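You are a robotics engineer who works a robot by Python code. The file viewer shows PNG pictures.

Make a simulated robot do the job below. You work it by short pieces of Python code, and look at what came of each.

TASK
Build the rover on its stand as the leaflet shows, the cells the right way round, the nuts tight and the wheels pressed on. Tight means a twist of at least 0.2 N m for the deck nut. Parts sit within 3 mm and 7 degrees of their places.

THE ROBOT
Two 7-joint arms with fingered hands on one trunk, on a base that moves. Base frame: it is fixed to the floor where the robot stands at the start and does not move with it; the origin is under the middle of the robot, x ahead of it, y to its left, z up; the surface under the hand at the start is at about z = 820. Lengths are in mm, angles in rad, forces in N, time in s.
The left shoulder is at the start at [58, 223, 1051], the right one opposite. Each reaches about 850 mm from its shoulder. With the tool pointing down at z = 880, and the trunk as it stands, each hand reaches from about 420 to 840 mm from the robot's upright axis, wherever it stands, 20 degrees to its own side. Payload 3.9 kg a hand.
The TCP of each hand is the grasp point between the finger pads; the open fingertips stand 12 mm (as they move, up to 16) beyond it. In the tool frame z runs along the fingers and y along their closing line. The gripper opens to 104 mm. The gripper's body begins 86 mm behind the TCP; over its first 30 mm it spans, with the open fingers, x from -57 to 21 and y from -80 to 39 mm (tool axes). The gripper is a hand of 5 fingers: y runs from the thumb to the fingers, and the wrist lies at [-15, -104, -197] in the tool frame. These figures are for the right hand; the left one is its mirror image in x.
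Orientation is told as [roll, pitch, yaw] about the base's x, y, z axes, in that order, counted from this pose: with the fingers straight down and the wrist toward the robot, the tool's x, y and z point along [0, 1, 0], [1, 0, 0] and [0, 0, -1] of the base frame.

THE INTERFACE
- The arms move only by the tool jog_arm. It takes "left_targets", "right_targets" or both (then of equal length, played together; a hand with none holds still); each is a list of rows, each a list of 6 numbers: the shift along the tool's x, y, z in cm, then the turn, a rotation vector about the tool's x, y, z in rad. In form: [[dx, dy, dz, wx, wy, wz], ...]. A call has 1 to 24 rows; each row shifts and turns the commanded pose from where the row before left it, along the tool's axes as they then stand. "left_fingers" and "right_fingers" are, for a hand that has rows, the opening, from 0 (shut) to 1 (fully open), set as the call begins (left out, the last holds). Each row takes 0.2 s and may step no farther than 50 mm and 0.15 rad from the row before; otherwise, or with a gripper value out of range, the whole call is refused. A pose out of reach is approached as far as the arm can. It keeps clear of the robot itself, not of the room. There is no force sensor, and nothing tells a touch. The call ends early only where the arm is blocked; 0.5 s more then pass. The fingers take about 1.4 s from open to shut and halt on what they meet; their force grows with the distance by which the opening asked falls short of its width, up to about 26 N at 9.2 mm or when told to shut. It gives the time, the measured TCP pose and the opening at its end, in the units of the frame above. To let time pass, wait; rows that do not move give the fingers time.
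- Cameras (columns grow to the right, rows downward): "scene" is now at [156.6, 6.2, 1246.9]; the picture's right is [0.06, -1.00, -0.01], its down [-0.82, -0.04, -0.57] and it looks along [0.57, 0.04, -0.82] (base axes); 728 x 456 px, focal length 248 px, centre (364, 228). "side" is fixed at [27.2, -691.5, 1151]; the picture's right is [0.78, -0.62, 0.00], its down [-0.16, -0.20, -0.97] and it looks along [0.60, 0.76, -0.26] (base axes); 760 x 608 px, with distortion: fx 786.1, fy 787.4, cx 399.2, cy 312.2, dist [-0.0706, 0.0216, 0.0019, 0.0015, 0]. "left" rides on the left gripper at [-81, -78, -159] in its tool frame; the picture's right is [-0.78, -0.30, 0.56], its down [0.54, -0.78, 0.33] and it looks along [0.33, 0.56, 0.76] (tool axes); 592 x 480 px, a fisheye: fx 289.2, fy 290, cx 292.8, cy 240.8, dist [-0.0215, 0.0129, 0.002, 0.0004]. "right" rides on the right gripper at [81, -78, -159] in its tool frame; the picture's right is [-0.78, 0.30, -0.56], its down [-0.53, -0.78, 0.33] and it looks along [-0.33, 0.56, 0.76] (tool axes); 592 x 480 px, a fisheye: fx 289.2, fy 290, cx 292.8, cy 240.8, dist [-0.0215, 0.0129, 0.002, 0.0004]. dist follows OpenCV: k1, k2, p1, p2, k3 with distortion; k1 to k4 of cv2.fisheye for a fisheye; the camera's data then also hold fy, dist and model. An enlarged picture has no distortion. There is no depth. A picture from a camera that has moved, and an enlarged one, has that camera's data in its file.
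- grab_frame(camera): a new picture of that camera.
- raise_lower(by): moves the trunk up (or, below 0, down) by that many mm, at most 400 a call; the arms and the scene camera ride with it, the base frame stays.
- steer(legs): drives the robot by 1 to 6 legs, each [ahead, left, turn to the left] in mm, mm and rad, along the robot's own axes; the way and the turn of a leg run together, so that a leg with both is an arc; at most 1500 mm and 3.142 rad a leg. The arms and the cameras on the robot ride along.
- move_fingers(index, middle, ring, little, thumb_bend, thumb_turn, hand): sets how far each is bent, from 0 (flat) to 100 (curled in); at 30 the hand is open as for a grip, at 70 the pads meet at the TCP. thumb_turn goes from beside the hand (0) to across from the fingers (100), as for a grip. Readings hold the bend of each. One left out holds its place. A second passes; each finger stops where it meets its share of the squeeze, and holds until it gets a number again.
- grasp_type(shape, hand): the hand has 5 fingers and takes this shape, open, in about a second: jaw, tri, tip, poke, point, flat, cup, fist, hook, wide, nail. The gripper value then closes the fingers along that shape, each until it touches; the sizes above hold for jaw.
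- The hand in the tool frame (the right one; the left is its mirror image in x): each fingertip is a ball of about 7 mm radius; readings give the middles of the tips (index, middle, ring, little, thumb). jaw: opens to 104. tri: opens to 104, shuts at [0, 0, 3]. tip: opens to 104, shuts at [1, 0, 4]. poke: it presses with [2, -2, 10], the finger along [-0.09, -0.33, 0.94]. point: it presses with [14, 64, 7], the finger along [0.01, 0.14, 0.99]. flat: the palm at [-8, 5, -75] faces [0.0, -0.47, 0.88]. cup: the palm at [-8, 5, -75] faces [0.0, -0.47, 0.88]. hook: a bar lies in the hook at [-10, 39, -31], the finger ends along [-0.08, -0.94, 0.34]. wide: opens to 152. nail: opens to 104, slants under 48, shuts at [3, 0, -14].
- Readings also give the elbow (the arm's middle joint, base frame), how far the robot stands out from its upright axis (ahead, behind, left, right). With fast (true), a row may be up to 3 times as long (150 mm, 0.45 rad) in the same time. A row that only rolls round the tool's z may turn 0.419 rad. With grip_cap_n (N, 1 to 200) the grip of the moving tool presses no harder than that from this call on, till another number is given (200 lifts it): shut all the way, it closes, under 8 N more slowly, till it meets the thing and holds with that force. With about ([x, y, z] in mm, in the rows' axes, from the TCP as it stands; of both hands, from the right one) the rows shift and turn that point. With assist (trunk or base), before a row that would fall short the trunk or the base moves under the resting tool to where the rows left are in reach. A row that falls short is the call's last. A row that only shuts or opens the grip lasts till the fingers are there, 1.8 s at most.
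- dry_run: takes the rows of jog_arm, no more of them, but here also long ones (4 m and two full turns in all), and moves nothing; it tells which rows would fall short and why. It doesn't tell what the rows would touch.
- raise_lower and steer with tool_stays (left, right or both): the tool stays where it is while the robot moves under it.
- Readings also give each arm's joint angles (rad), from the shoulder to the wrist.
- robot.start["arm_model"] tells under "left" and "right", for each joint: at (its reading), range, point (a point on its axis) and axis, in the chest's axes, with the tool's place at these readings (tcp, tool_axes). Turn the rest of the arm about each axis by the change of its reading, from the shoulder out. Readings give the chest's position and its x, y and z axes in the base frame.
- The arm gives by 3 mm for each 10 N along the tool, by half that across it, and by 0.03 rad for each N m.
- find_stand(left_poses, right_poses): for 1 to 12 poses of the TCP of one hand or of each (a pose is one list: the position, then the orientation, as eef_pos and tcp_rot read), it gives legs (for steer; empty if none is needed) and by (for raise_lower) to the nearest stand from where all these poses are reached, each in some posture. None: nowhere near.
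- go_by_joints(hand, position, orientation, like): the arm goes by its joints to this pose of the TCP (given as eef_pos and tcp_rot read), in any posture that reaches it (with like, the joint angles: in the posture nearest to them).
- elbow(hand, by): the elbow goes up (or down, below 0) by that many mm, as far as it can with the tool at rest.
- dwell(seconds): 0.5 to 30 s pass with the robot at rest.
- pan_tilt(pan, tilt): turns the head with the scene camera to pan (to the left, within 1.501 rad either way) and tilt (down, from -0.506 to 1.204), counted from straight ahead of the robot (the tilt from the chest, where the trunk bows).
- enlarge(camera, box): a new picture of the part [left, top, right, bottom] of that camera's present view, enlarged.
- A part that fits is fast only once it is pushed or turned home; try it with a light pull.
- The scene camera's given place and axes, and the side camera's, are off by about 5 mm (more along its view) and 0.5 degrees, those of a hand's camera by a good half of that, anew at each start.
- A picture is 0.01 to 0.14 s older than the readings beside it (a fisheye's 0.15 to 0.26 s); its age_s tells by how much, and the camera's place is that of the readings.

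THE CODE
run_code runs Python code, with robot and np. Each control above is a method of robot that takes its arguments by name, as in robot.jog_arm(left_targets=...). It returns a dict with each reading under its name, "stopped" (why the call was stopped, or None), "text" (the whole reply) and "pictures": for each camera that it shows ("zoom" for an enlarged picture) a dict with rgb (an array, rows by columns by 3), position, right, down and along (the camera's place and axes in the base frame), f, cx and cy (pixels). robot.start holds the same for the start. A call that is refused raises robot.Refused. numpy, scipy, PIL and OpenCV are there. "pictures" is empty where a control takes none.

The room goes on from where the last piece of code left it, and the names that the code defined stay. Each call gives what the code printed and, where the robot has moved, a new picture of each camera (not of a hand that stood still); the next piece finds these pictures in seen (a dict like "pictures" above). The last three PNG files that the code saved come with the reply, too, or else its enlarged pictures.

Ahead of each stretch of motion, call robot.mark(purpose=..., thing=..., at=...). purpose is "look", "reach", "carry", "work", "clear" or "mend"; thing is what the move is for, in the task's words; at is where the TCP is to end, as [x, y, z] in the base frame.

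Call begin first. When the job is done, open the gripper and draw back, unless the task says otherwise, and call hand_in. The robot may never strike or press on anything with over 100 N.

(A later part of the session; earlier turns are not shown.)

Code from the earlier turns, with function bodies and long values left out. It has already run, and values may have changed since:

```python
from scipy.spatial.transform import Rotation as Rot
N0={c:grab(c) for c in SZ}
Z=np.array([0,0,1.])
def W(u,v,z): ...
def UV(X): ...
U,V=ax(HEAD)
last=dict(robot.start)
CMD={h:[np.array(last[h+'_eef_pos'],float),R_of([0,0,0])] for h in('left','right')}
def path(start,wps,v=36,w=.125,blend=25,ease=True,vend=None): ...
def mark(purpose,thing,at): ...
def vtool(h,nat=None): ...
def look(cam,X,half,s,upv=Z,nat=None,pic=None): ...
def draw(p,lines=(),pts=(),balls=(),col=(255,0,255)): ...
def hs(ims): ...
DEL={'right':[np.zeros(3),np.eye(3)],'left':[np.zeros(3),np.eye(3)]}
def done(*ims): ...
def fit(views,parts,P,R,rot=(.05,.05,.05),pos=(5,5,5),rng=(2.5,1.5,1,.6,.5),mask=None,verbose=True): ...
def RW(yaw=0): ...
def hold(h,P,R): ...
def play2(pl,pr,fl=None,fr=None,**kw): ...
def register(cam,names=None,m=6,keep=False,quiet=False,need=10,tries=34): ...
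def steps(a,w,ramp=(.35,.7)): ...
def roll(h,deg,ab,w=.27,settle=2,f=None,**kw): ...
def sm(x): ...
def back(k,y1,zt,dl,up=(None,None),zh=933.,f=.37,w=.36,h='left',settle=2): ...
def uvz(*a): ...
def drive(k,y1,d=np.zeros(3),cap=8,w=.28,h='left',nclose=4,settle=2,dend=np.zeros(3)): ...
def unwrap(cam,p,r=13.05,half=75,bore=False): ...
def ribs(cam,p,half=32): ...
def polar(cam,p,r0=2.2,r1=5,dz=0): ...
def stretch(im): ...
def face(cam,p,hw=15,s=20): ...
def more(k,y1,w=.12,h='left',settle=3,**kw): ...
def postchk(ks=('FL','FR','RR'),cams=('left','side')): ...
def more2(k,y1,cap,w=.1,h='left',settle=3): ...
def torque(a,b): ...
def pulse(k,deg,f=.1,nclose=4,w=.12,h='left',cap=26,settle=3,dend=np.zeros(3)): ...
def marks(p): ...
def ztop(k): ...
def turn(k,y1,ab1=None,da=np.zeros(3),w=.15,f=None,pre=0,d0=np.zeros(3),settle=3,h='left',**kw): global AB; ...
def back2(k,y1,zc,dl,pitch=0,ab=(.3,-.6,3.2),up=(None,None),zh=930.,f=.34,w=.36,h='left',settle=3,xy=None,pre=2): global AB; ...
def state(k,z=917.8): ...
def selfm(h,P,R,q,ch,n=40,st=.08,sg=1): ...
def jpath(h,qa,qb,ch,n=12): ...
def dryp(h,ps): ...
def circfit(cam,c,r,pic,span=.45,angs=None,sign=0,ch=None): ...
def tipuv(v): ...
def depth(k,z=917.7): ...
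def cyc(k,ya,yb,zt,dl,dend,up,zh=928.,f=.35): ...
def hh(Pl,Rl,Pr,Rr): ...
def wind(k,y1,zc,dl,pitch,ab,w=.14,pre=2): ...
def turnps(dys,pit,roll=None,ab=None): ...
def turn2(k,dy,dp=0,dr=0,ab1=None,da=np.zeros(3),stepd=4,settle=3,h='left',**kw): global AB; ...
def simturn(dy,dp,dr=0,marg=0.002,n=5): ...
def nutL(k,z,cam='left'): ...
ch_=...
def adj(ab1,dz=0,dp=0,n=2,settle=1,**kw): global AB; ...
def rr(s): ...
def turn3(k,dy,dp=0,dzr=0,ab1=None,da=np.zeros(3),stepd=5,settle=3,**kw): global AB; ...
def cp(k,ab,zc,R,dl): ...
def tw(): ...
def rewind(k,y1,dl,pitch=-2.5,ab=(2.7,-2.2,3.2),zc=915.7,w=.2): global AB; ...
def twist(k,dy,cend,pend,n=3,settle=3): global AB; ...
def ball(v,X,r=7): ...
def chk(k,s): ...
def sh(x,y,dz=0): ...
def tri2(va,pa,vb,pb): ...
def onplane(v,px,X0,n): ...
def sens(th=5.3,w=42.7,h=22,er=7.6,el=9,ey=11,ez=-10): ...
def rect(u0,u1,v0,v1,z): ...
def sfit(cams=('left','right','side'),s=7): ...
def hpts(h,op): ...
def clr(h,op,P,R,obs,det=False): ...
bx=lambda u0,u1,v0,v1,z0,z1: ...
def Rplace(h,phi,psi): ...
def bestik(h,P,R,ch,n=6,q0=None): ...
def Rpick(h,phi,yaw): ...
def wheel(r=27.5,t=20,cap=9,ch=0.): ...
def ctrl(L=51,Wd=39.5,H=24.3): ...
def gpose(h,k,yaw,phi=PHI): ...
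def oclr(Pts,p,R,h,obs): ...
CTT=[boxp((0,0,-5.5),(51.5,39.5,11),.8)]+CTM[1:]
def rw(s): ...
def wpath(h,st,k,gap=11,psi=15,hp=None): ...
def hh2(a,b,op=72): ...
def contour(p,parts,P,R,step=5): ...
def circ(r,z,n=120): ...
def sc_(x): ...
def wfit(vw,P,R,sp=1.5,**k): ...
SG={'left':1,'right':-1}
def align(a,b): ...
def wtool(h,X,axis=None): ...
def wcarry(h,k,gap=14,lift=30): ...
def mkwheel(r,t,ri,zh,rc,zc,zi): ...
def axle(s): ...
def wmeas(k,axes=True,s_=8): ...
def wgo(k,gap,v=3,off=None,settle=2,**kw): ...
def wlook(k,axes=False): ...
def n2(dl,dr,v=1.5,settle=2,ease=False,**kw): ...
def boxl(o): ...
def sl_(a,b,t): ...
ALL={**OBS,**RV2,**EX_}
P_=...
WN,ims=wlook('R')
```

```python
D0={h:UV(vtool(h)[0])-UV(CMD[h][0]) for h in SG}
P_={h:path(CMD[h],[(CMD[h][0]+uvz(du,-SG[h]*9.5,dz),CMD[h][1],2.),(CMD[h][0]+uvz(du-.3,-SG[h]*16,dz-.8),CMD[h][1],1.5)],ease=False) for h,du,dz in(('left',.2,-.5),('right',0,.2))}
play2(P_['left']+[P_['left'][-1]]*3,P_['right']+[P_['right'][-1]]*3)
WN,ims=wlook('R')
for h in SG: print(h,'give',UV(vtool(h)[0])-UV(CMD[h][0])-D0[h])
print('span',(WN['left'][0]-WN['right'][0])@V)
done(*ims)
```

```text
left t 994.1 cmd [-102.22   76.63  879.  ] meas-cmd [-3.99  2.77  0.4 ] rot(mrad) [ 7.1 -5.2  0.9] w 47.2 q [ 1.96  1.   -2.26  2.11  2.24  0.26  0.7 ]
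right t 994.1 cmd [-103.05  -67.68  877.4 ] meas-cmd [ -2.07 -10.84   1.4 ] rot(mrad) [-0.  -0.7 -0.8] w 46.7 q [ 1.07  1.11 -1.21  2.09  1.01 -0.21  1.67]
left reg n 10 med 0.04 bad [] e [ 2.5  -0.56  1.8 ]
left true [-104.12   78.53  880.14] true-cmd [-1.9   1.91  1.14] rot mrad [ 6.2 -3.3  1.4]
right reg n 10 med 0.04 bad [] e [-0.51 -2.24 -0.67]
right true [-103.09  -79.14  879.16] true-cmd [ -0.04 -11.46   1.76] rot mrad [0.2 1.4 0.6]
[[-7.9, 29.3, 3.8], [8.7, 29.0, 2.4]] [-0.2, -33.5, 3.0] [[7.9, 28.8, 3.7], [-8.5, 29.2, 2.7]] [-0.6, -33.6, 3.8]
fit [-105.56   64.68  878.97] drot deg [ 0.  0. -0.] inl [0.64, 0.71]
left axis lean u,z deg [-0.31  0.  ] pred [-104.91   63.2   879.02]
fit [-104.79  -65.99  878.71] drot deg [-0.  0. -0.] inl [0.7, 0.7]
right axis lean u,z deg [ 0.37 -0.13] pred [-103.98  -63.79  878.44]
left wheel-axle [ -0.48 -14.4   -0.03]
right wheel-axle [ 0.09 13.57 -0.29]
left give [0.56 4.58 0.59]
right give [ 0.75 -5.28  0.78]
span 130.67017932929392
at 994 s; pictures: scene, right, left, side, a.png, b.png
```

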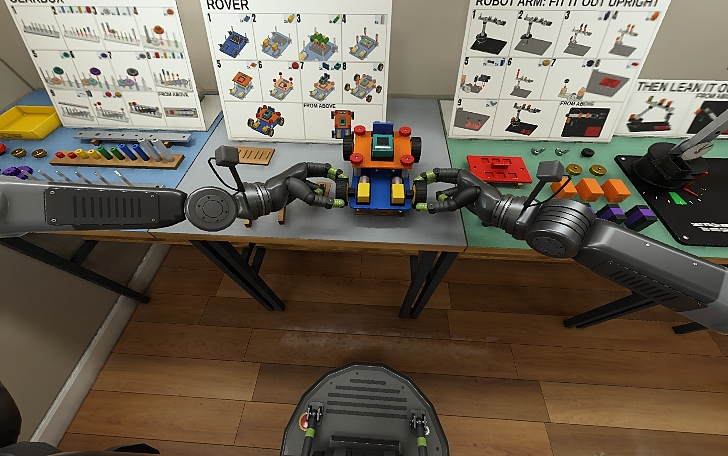

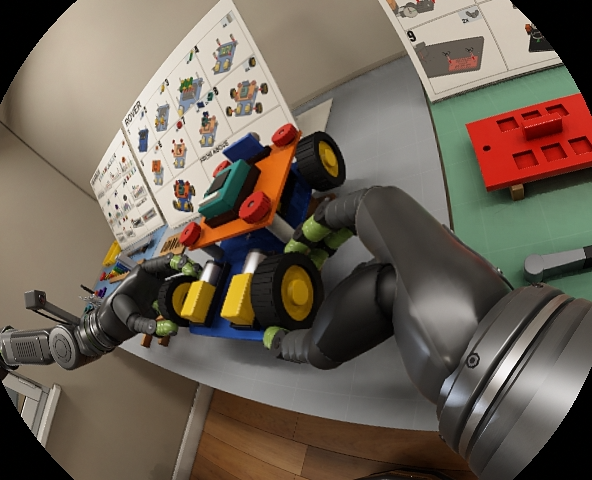

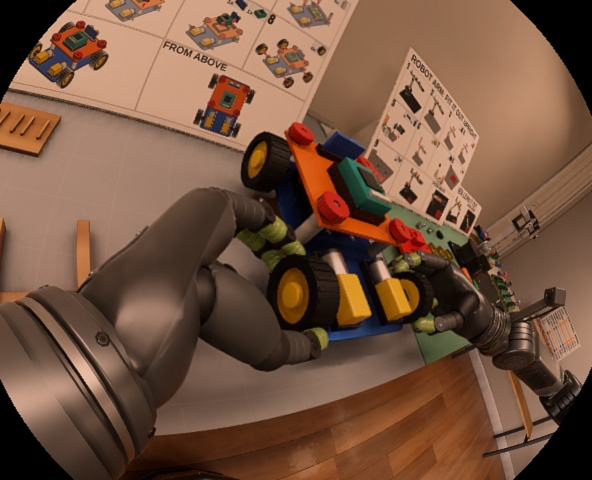

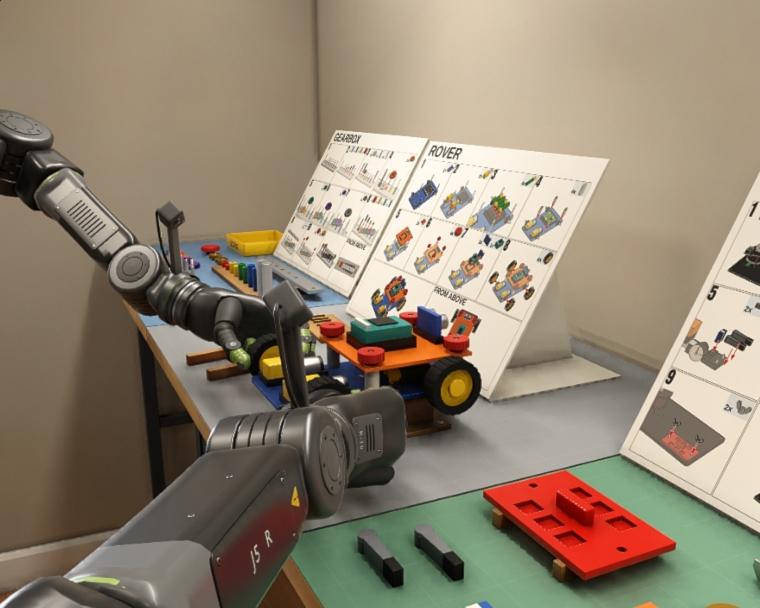

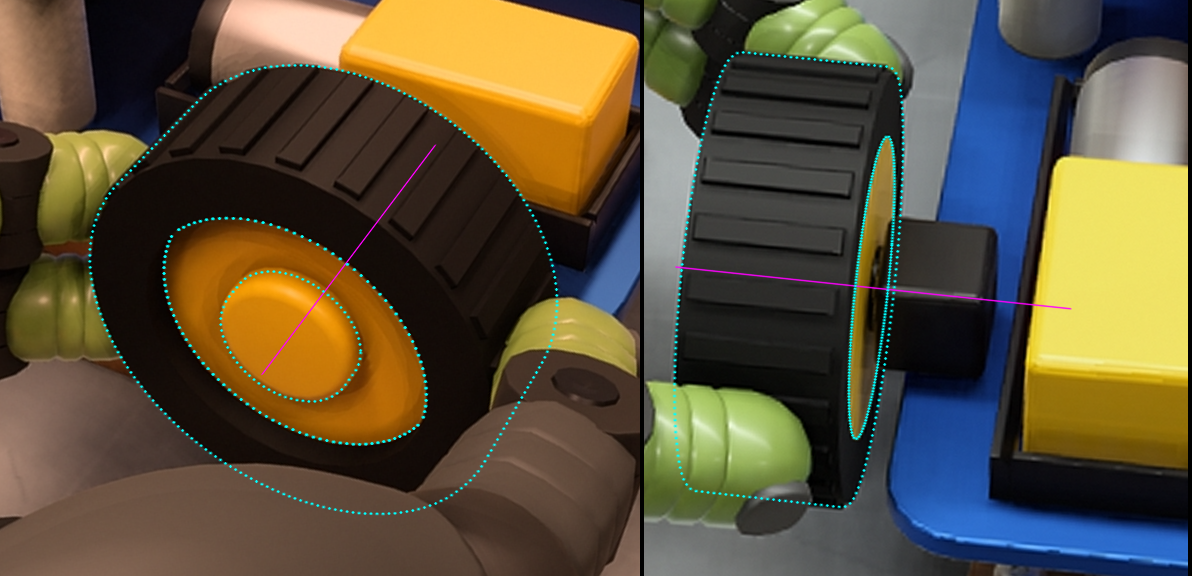

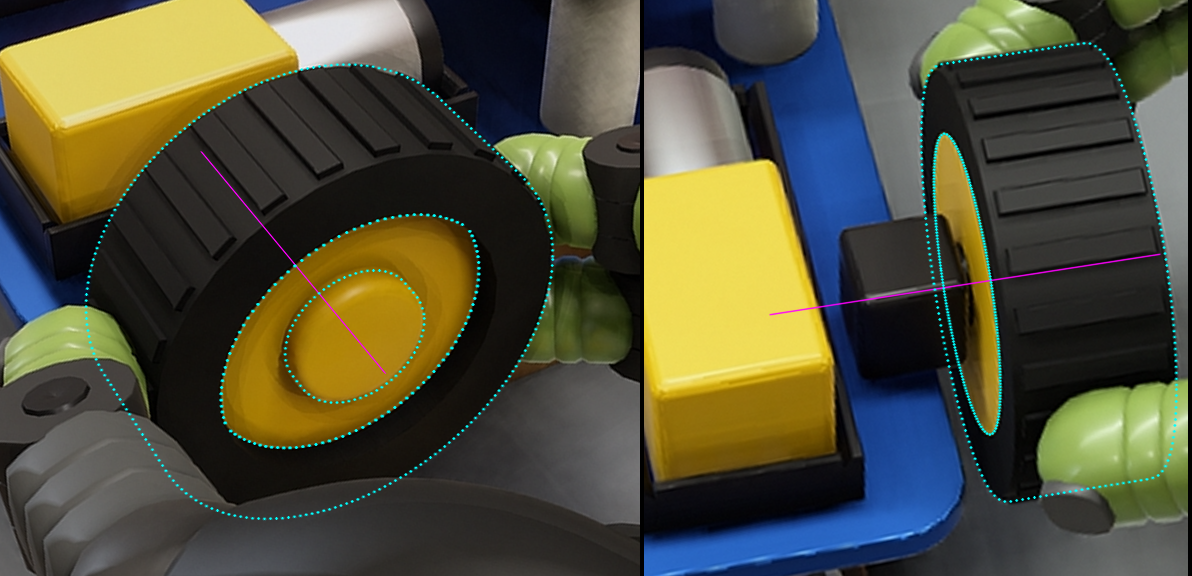

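```python
n2((0,8.5,.6),(0,-8.5,.6),v=1.7,settle=3)
WN,ims=wlook('R')
for h in SG: print(h,'give',UV(vtool(h)[0])-UV(CMD[h][0])-D0[h])
print('span',(WN['left'][0]-WN['right'][0])@V)
done(*ims)
```

```text
left t 996.0 cmd [-102.22   85.13  879.6 ] meas-cmd [-3.95 -5.93  0.1 ] rot(mrad) [ 5.1 -4.2 -2.9] w 45.8 q [ 1.96  1.01 -2.25  2.11  2.22  0.25  0.7 ]
right t 996.0 cmd [-103.05  -76.18  878.  ] meas-cmd [-2.17 -2.36 -0.  ] rot(mrad) [5.  0.2 0.8] w 46.3 q [ 1.09  1.12 -1.23  2.09  1.04 -0.2   1.64]
left reg n 10 med 0.06 bad [] e [2.93 0.04 1.73]
left true [-105.1    80.56  880.31] true-cmd [-2.88 -4.57  0.71] rot mrad [ 5.6 -3.5 -3.2]
right reg n 10 med 0.03 bad [] e [-0.87 -0.13 -0.12]
right true [-103.78  -80.19  878.86] true-cmd [-0.73 -4.01  0.86] rot mrad [4.  0.7 6.2]
[[-8.2, 30.8, 3.9], [8.6, 29.4, 3.4]] [-0.2, -33.2, 2.8] [[7.9, 28.8, 3.7], [-8.5, 29.2, 2.7]] [-0.6, -33.6, 3.8]
fit [-105.84   65.15  878.95] drot deg [-0. -0. -0.] inl [0.65, 0.75]
left axis lean u,z deg [-0.06  0.01] pred [-105.96   65.23  879.2 ]
fit [-105.37  -65.49  878.58] drot deg [-0.  0. -0.] inl [0.73, 0.69]
right axis lean u,z deg [ 0.17 -0.12] pred [-104.76  -64.84  878.19]
left wheel-axle [ -0.76 -13.93  -0.05]
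right wheel-axle [-0.49 14.06 -0.42]
left give [-0.42 -1.9   0.16]
right give [ 0.05  2.17 -0.13]
span 130.6405347824679
at 996 s; pictures: scene, side, a.png, b.png
```

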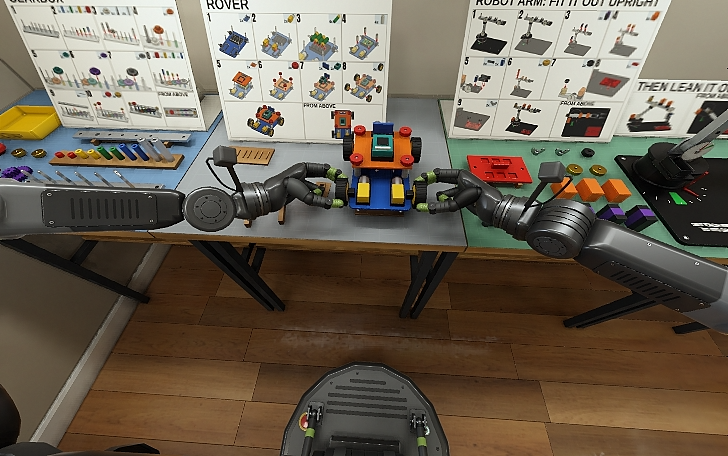

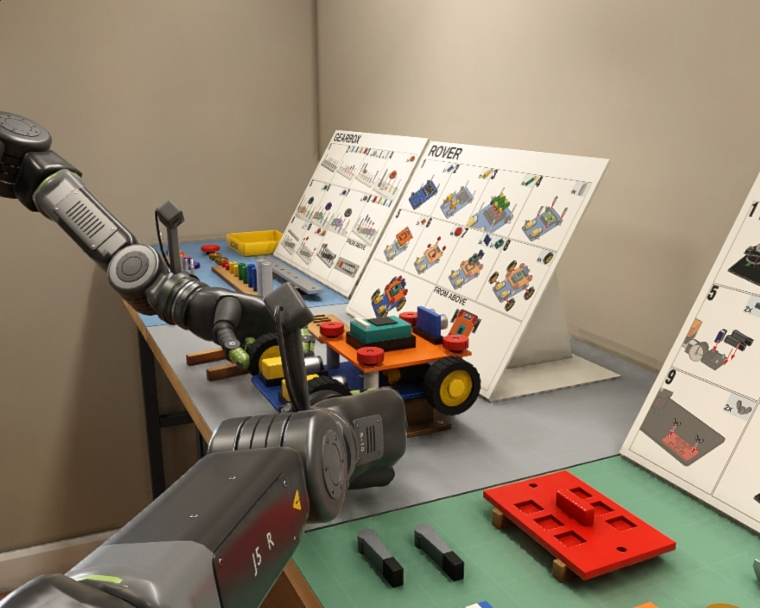

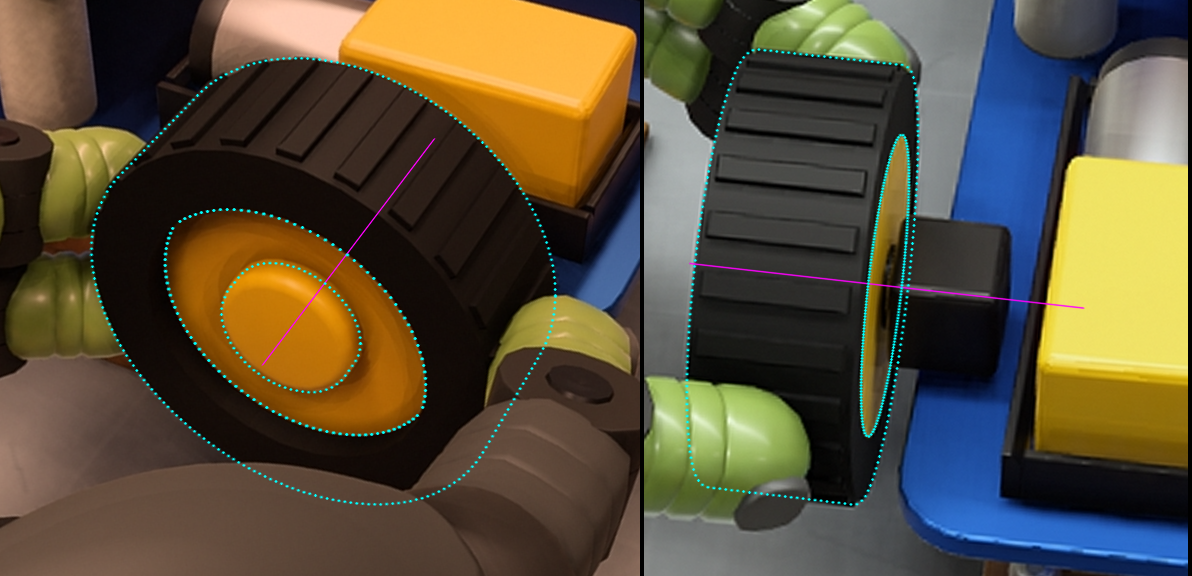

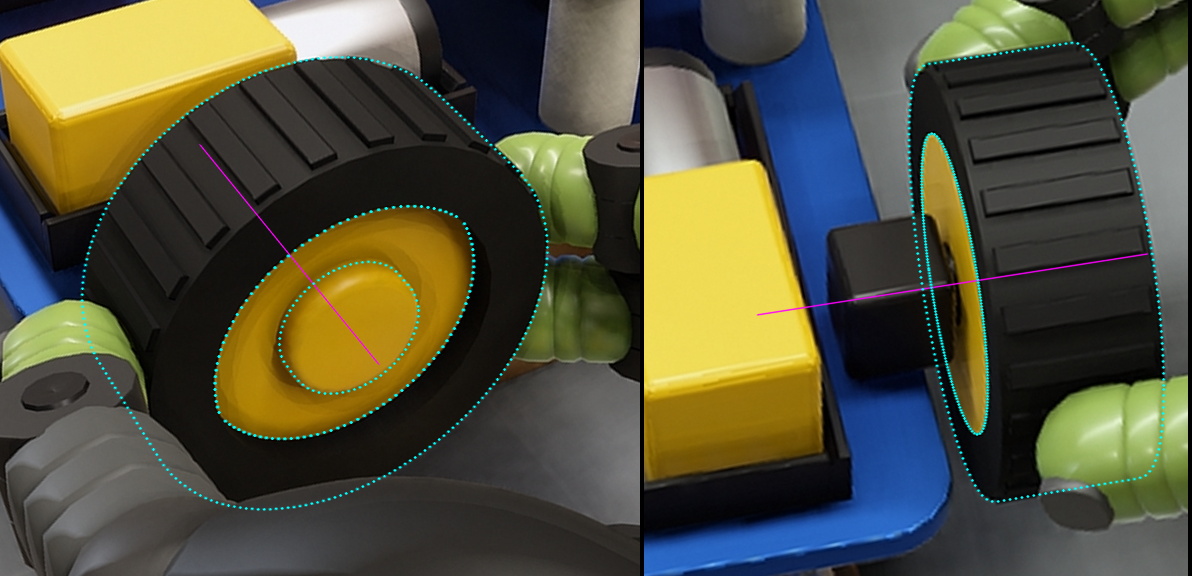

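```python
ST={h:(CMD[h][0]-SG[h]*2.2*V,CMD[h][1]) for h in SG}
P_={h:path(ST[h],[(ST[h][0]+uvz(0,SG[h]*28,11),ST[h][1],12),(ST[h][0]+uvz(10,SG[h]*85,110),Rot.from_rotvec(U*SG[h]*.25).as_matrix()@ST[h][1],24)]) for h in SG}
ok=True
for h in SG:
    a=min(clr(h,72,p+DEL[h][0],R,ALL) for p,R in P_[h]);t=dryp(h,P_[h]);print(h,a,t,P_[h][-1][1][:,2]@Z,UV(last[h+'_elbow']));ok&=a[0]>8 and 'every row' in t
if ok:
    mark('clear','rear wheels',P_['left'][-1][0])
    play2([ST['left']]*2,[ST['right']]*2)
    play2([ST['left']],[ST['right']],fl=.70,fr=.70)
    play2(P_['left']+[P_['left'][-1]]*2,P_['right']+[P_['right'][-1]]*2)
    for c in('left','right','scene','side'): register(c)
    done(hs([look('scene',W(-38,0,890),(125,105),4)['rgb'],look('side',W(-38,0,885),(122,90),4)['rgb']]),hs([look(c,W(-38,0,890),(122,105),4)['rgb'] for c in('left','right')]))
else: done()
```

```text
left (13.3, 'ch', 'fc-12') every row is in reach -0.5314848911712672 [-347.72  499.14 1079.9 ]
right (13.0, 'ch', 'fc-12') every row is in reach -0.5122245338825939 [-405.77 -501.11  960.5 ]
left t 996.5 cmd [-102.22   82.93  879.6 ] meas-cmd [-3.76 -4.1   0.3 ] rot(mrad) [ 7.  -2.2 -3.1] w 45.8 q [ 1.96  1.01 -2.25  2.11  2.23  0.25  0.7 ]
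right t 996.5 cmd [-103.05  -73.98  878.  ] meas-cmd [-2.21 -4.36 -0.1 ] rot(mrad) [3.  0.3 3. ] w 46.3 q [ 1.09  1.12 -1.23  2.09  1.03 -0.2   1.64]
left t 998.3 cmd [-102.22   82.93  879.6 ] meas-cmd [-4.32 -3.4   0.6 ] rot(mrad) [ 7.1 -4.2 -5.1] w 74.9 q [ 1.96  1.01 -2.25  2.11  2.23  0.25  0.7 ]
right t 998.3 cmd [-103.05  -73.98  878.  ] meas-cmd [-2.81 -4.9  -1.  ] rot(mrad) [3.1 3.3 1. ] w 72.2 q [ 1.08  1.11 -1.23  2.09  1.03 -0.2   1.65]
left t 1000.6 cmd [-92.22 167.93 989.6 ] meas-cmd [-1.3  -2.12  0.2 ] rot(mrad) [-1.8 -2.1 -1.6] w 74.9 q [ 2.63  1.14 -2.5   2.08  2.14 -0.28  0.93]
right t 1000.6 cmd [ -93.05 -158.98  988.  ] meas-cmd [-3.1  -3.43  2.4 ] rot(mrad) [-0.3  0.1 -2.8] w 72.1 q [ 1.72  1.32 -1.42  2.08  1.75 -0.59  1.16]
left reg n 10 med 0.04 bad [] e [ 1.75 -0.98  1.33]
right reg n 10 med 0.04 bad [] e [-0.47 -0.29 -1.16]
scene reg n 10 med 0.02 bad [] e [ 0.48  0.08 -0.37]
side reg n 10 med 0.03 bad [] e [ 0.75 -0.35  0.1 ]
at 1001 s; pictures: scene, right, left, side, a.png, b.png
```

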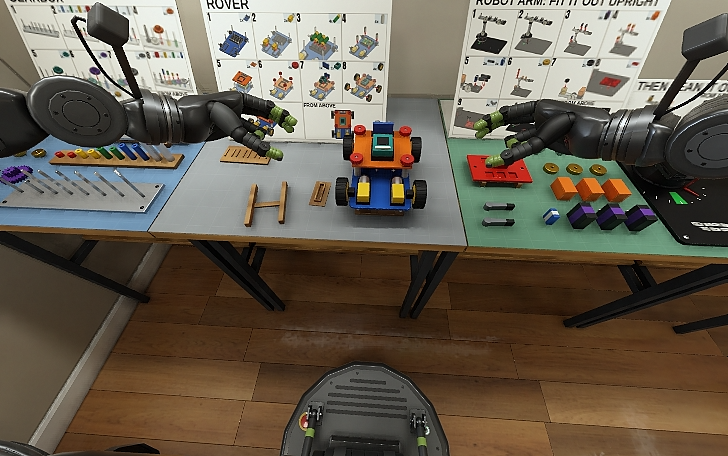

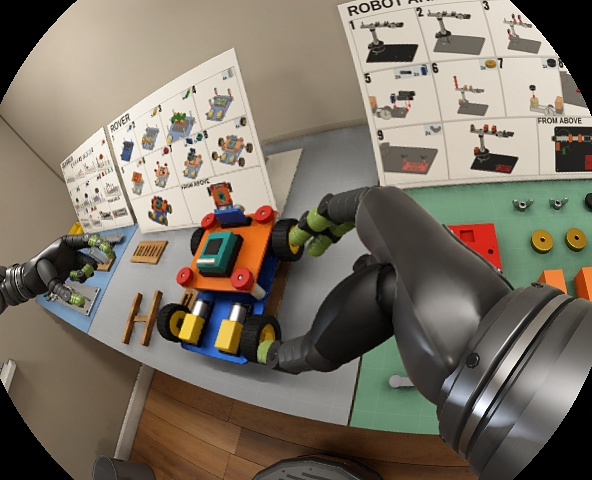

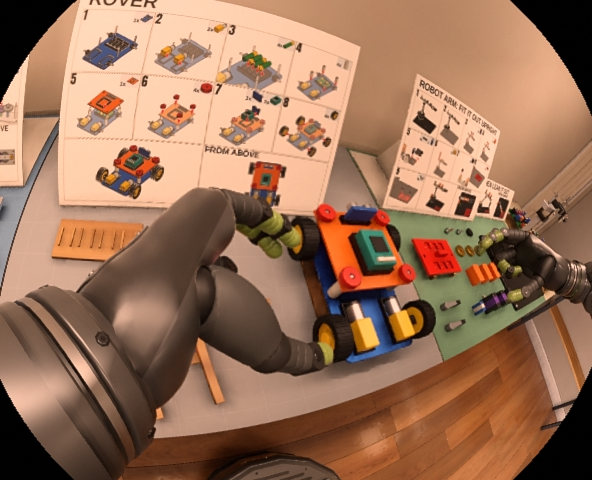

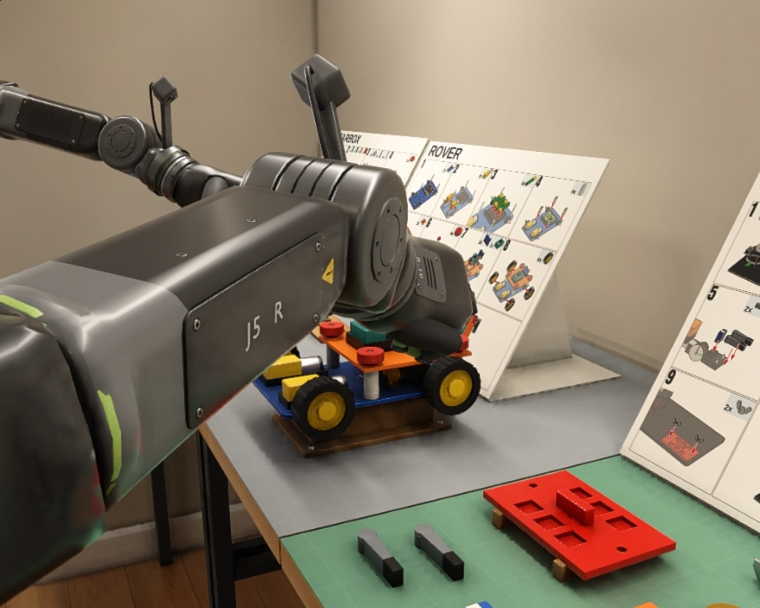

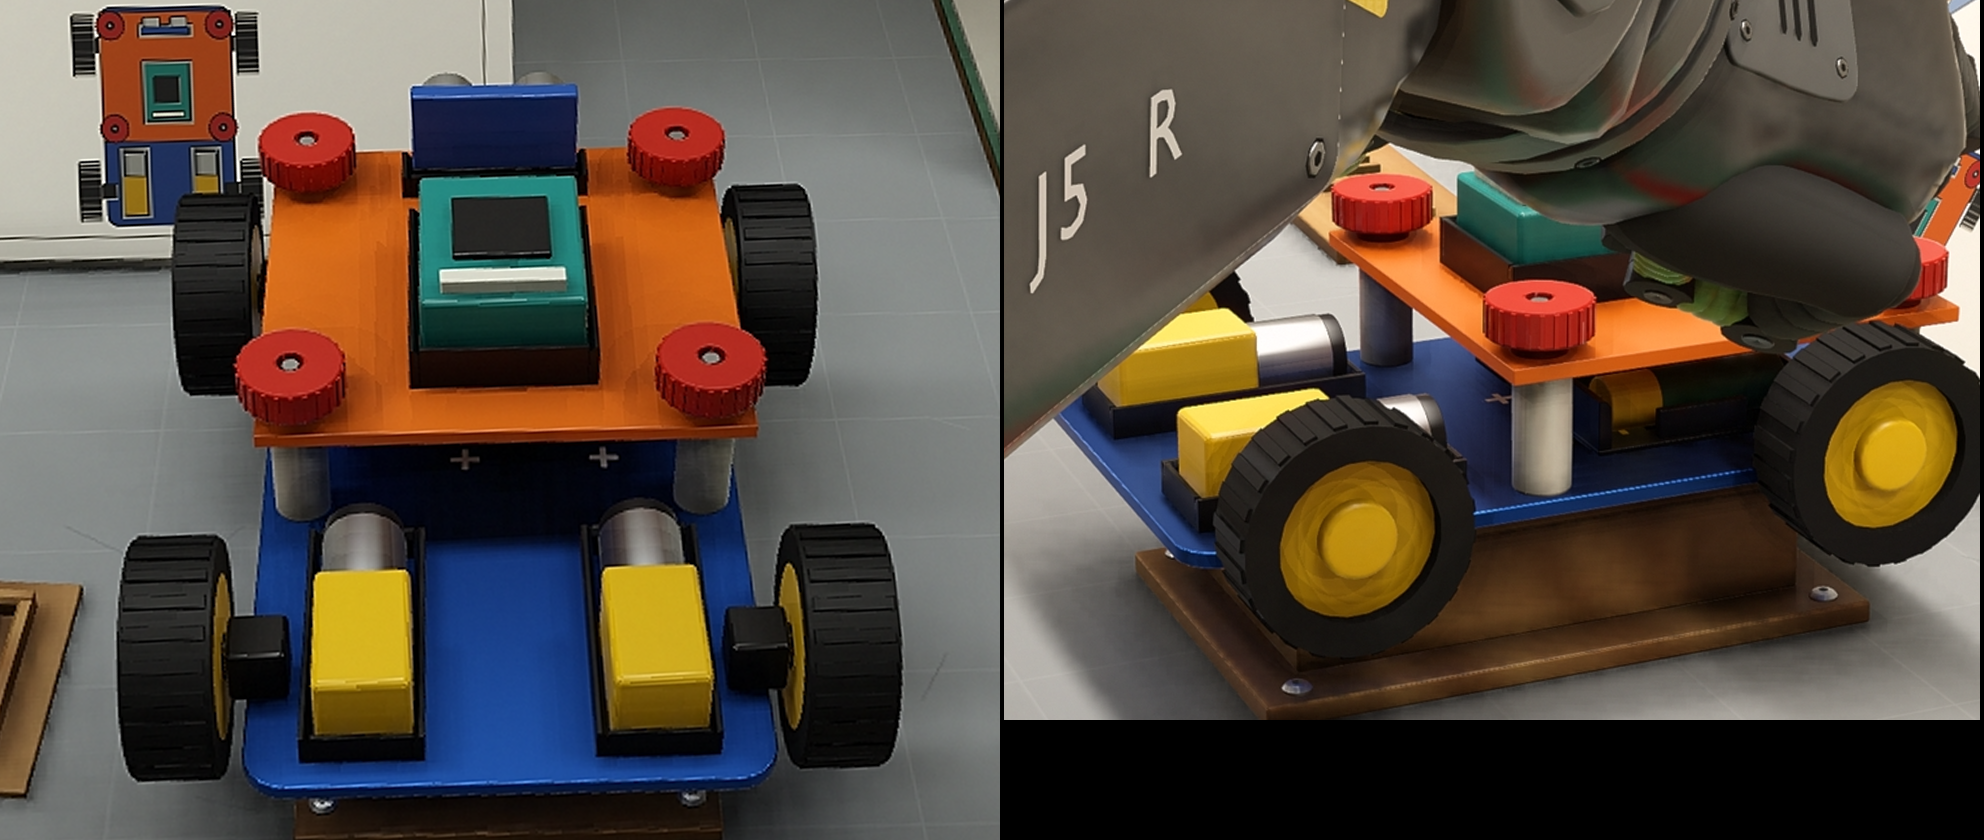

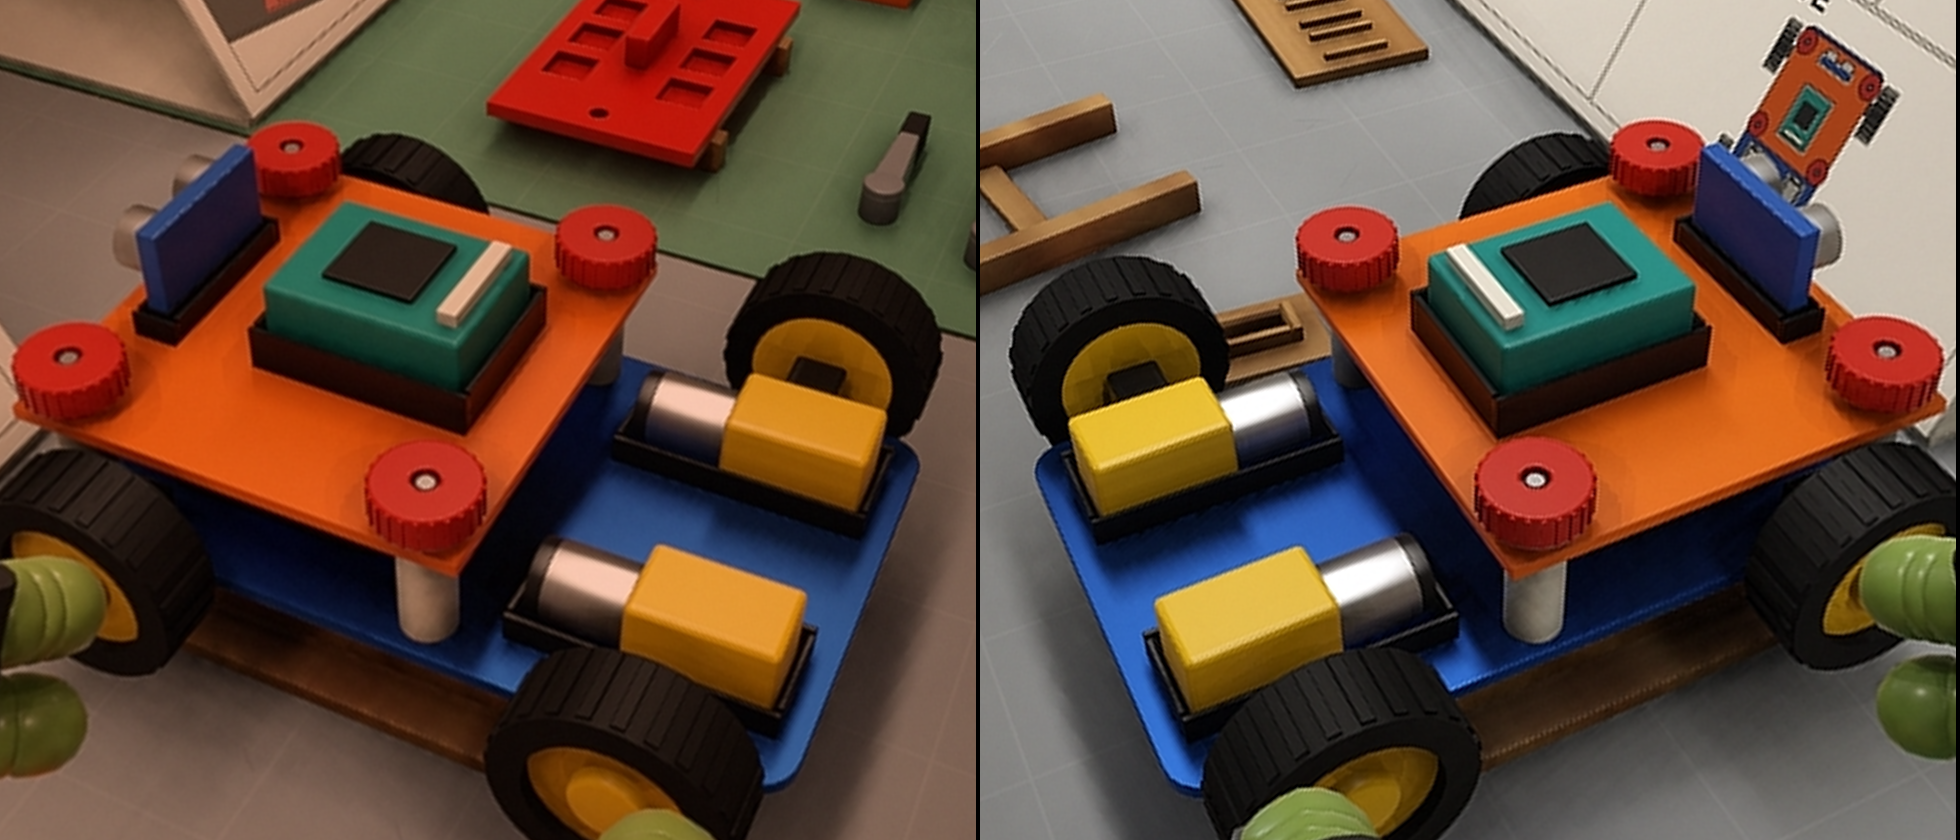

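```python
for k,u in(('F',29.5),('R',-105.4)):
    for s in(1,-1):
        R=np.array([U,np.cross(s*V,U),s*V]).T;P=W(u,s*65.2,878.8)
        vw=[look(c,P+10*s*V,(40,36),7) for c in(['scene','left'] if s>0 else ['scene','side'])]
        p,r=wfit(vw,P,R,sp=1);print(k,s,'lean',np.degrees([r[:,2]@U,r[2,2]]))
vw=[look(c,W(-14,0,922),(44,38),6) for c in('scene','left','right')]
fit(vw,CTT,W(-14,-.5,928.9),RW(0),rot=(.01,.01,.02),pos=(2,2,1),rng=(1.5,1,.5))
fit([look(c,W(42,0,925),(36,30),7) for c in('scene','left','right')],sens(th=5.6,w=43.6,h=23,er=8,el=9.2,ey=12.5,ez=-10.4),W(42.3,-.5,935),RW(0),rot=(.01,.01,.02),pos=(2,2,1),rng=(1.5,1,.5))
nv=[look('scene',W(u,v,915),(18,15),12)['rgb'] for u,v in((47,50),(47,-50),(-47,50),(-47,-50))]
done(draw(look('side',W(-38,-30,880),(135,65),5),ch_),hs(nv),hs([robot.start['pictures']['scene']['rgb'],N0['scene']['rgb']]))
```

```text
fit [ 28.62  65.36 878.91] drot deg [-0.  0.  0.] inl [0.59, 0.56]
F 1 lean [-0.11  0.04]
fit [ 28.77 -65.28 878.9 ] drot deg [-0.  0. -0.] inl [0.45, 0.66]
F -1 lean [ 0.27 -0.16]
fit [-105.85   64.99  878.79] drot deg [-0.  0.  0.] inl [0.78, 0.57]
R 1 lean [-0.07 -0.02]
fit [-105.68  -65.58  878.96] drot deg [-0.  0.  0.] inl [0.74, 0.67]
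R -1 lean [ 0.22 -0.14]
fit [-14.3   -0.63 928.93] drot deg [-0.42 -1.1  -0.58] inl [0.55, 0.3, 0.56]
fit [ 42.21  -0.51 935.32] drot deg [ 0.08 -0.6  -0.14] inl [0.73, 0.9, 0.91]
at 1001 s; pictures: a.png, b.png, c.png
```

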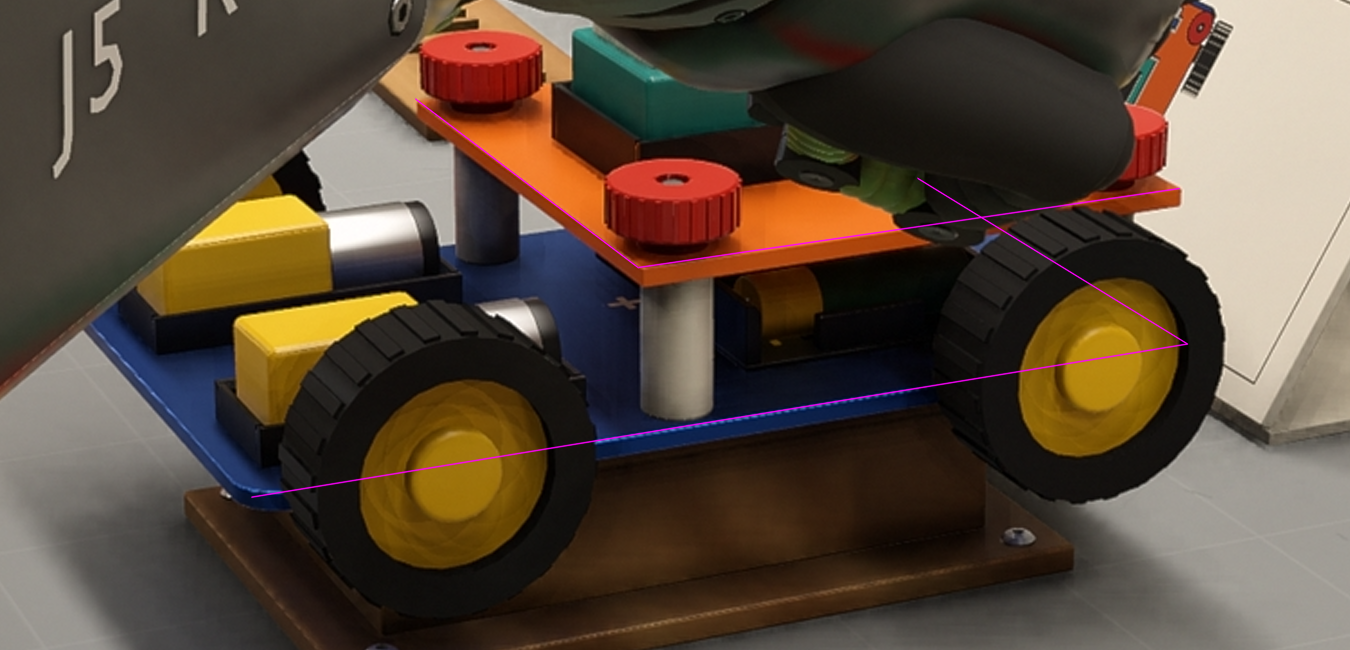

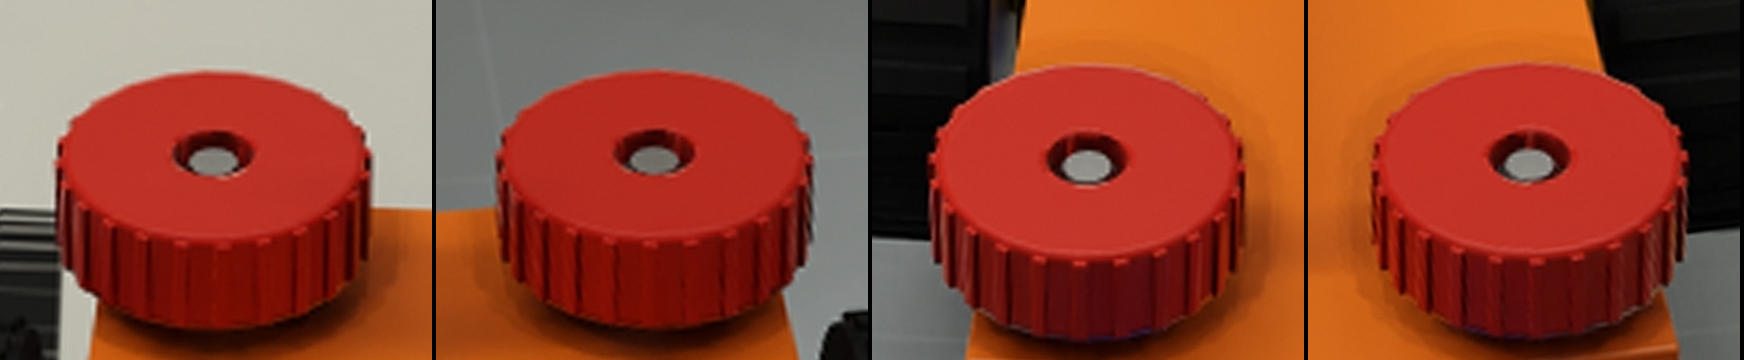

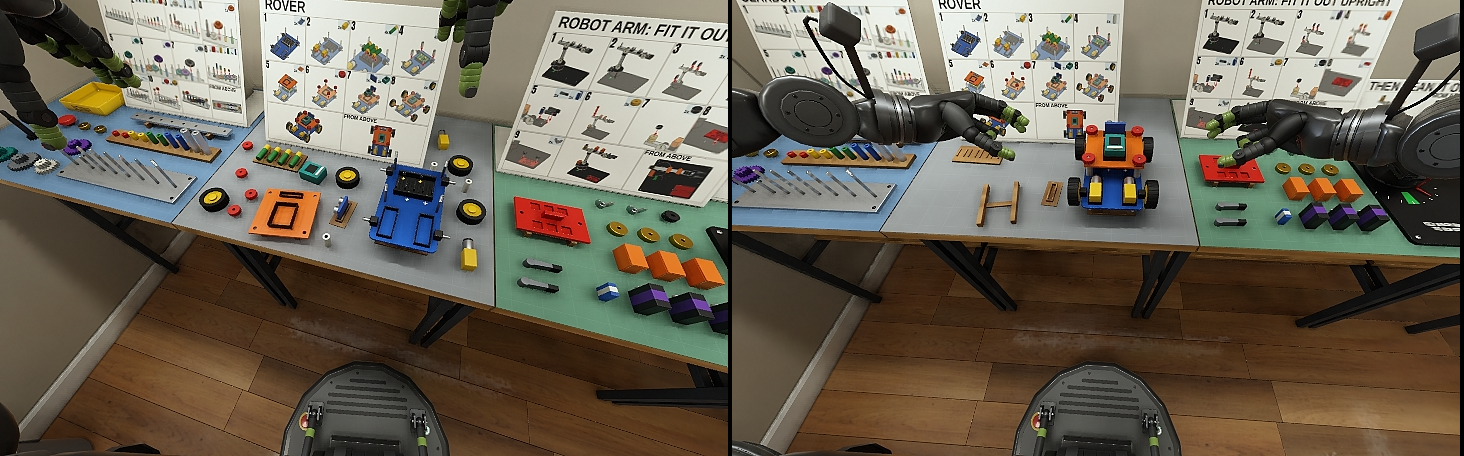

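Request:
hand_in()

```text
Handed in.
```

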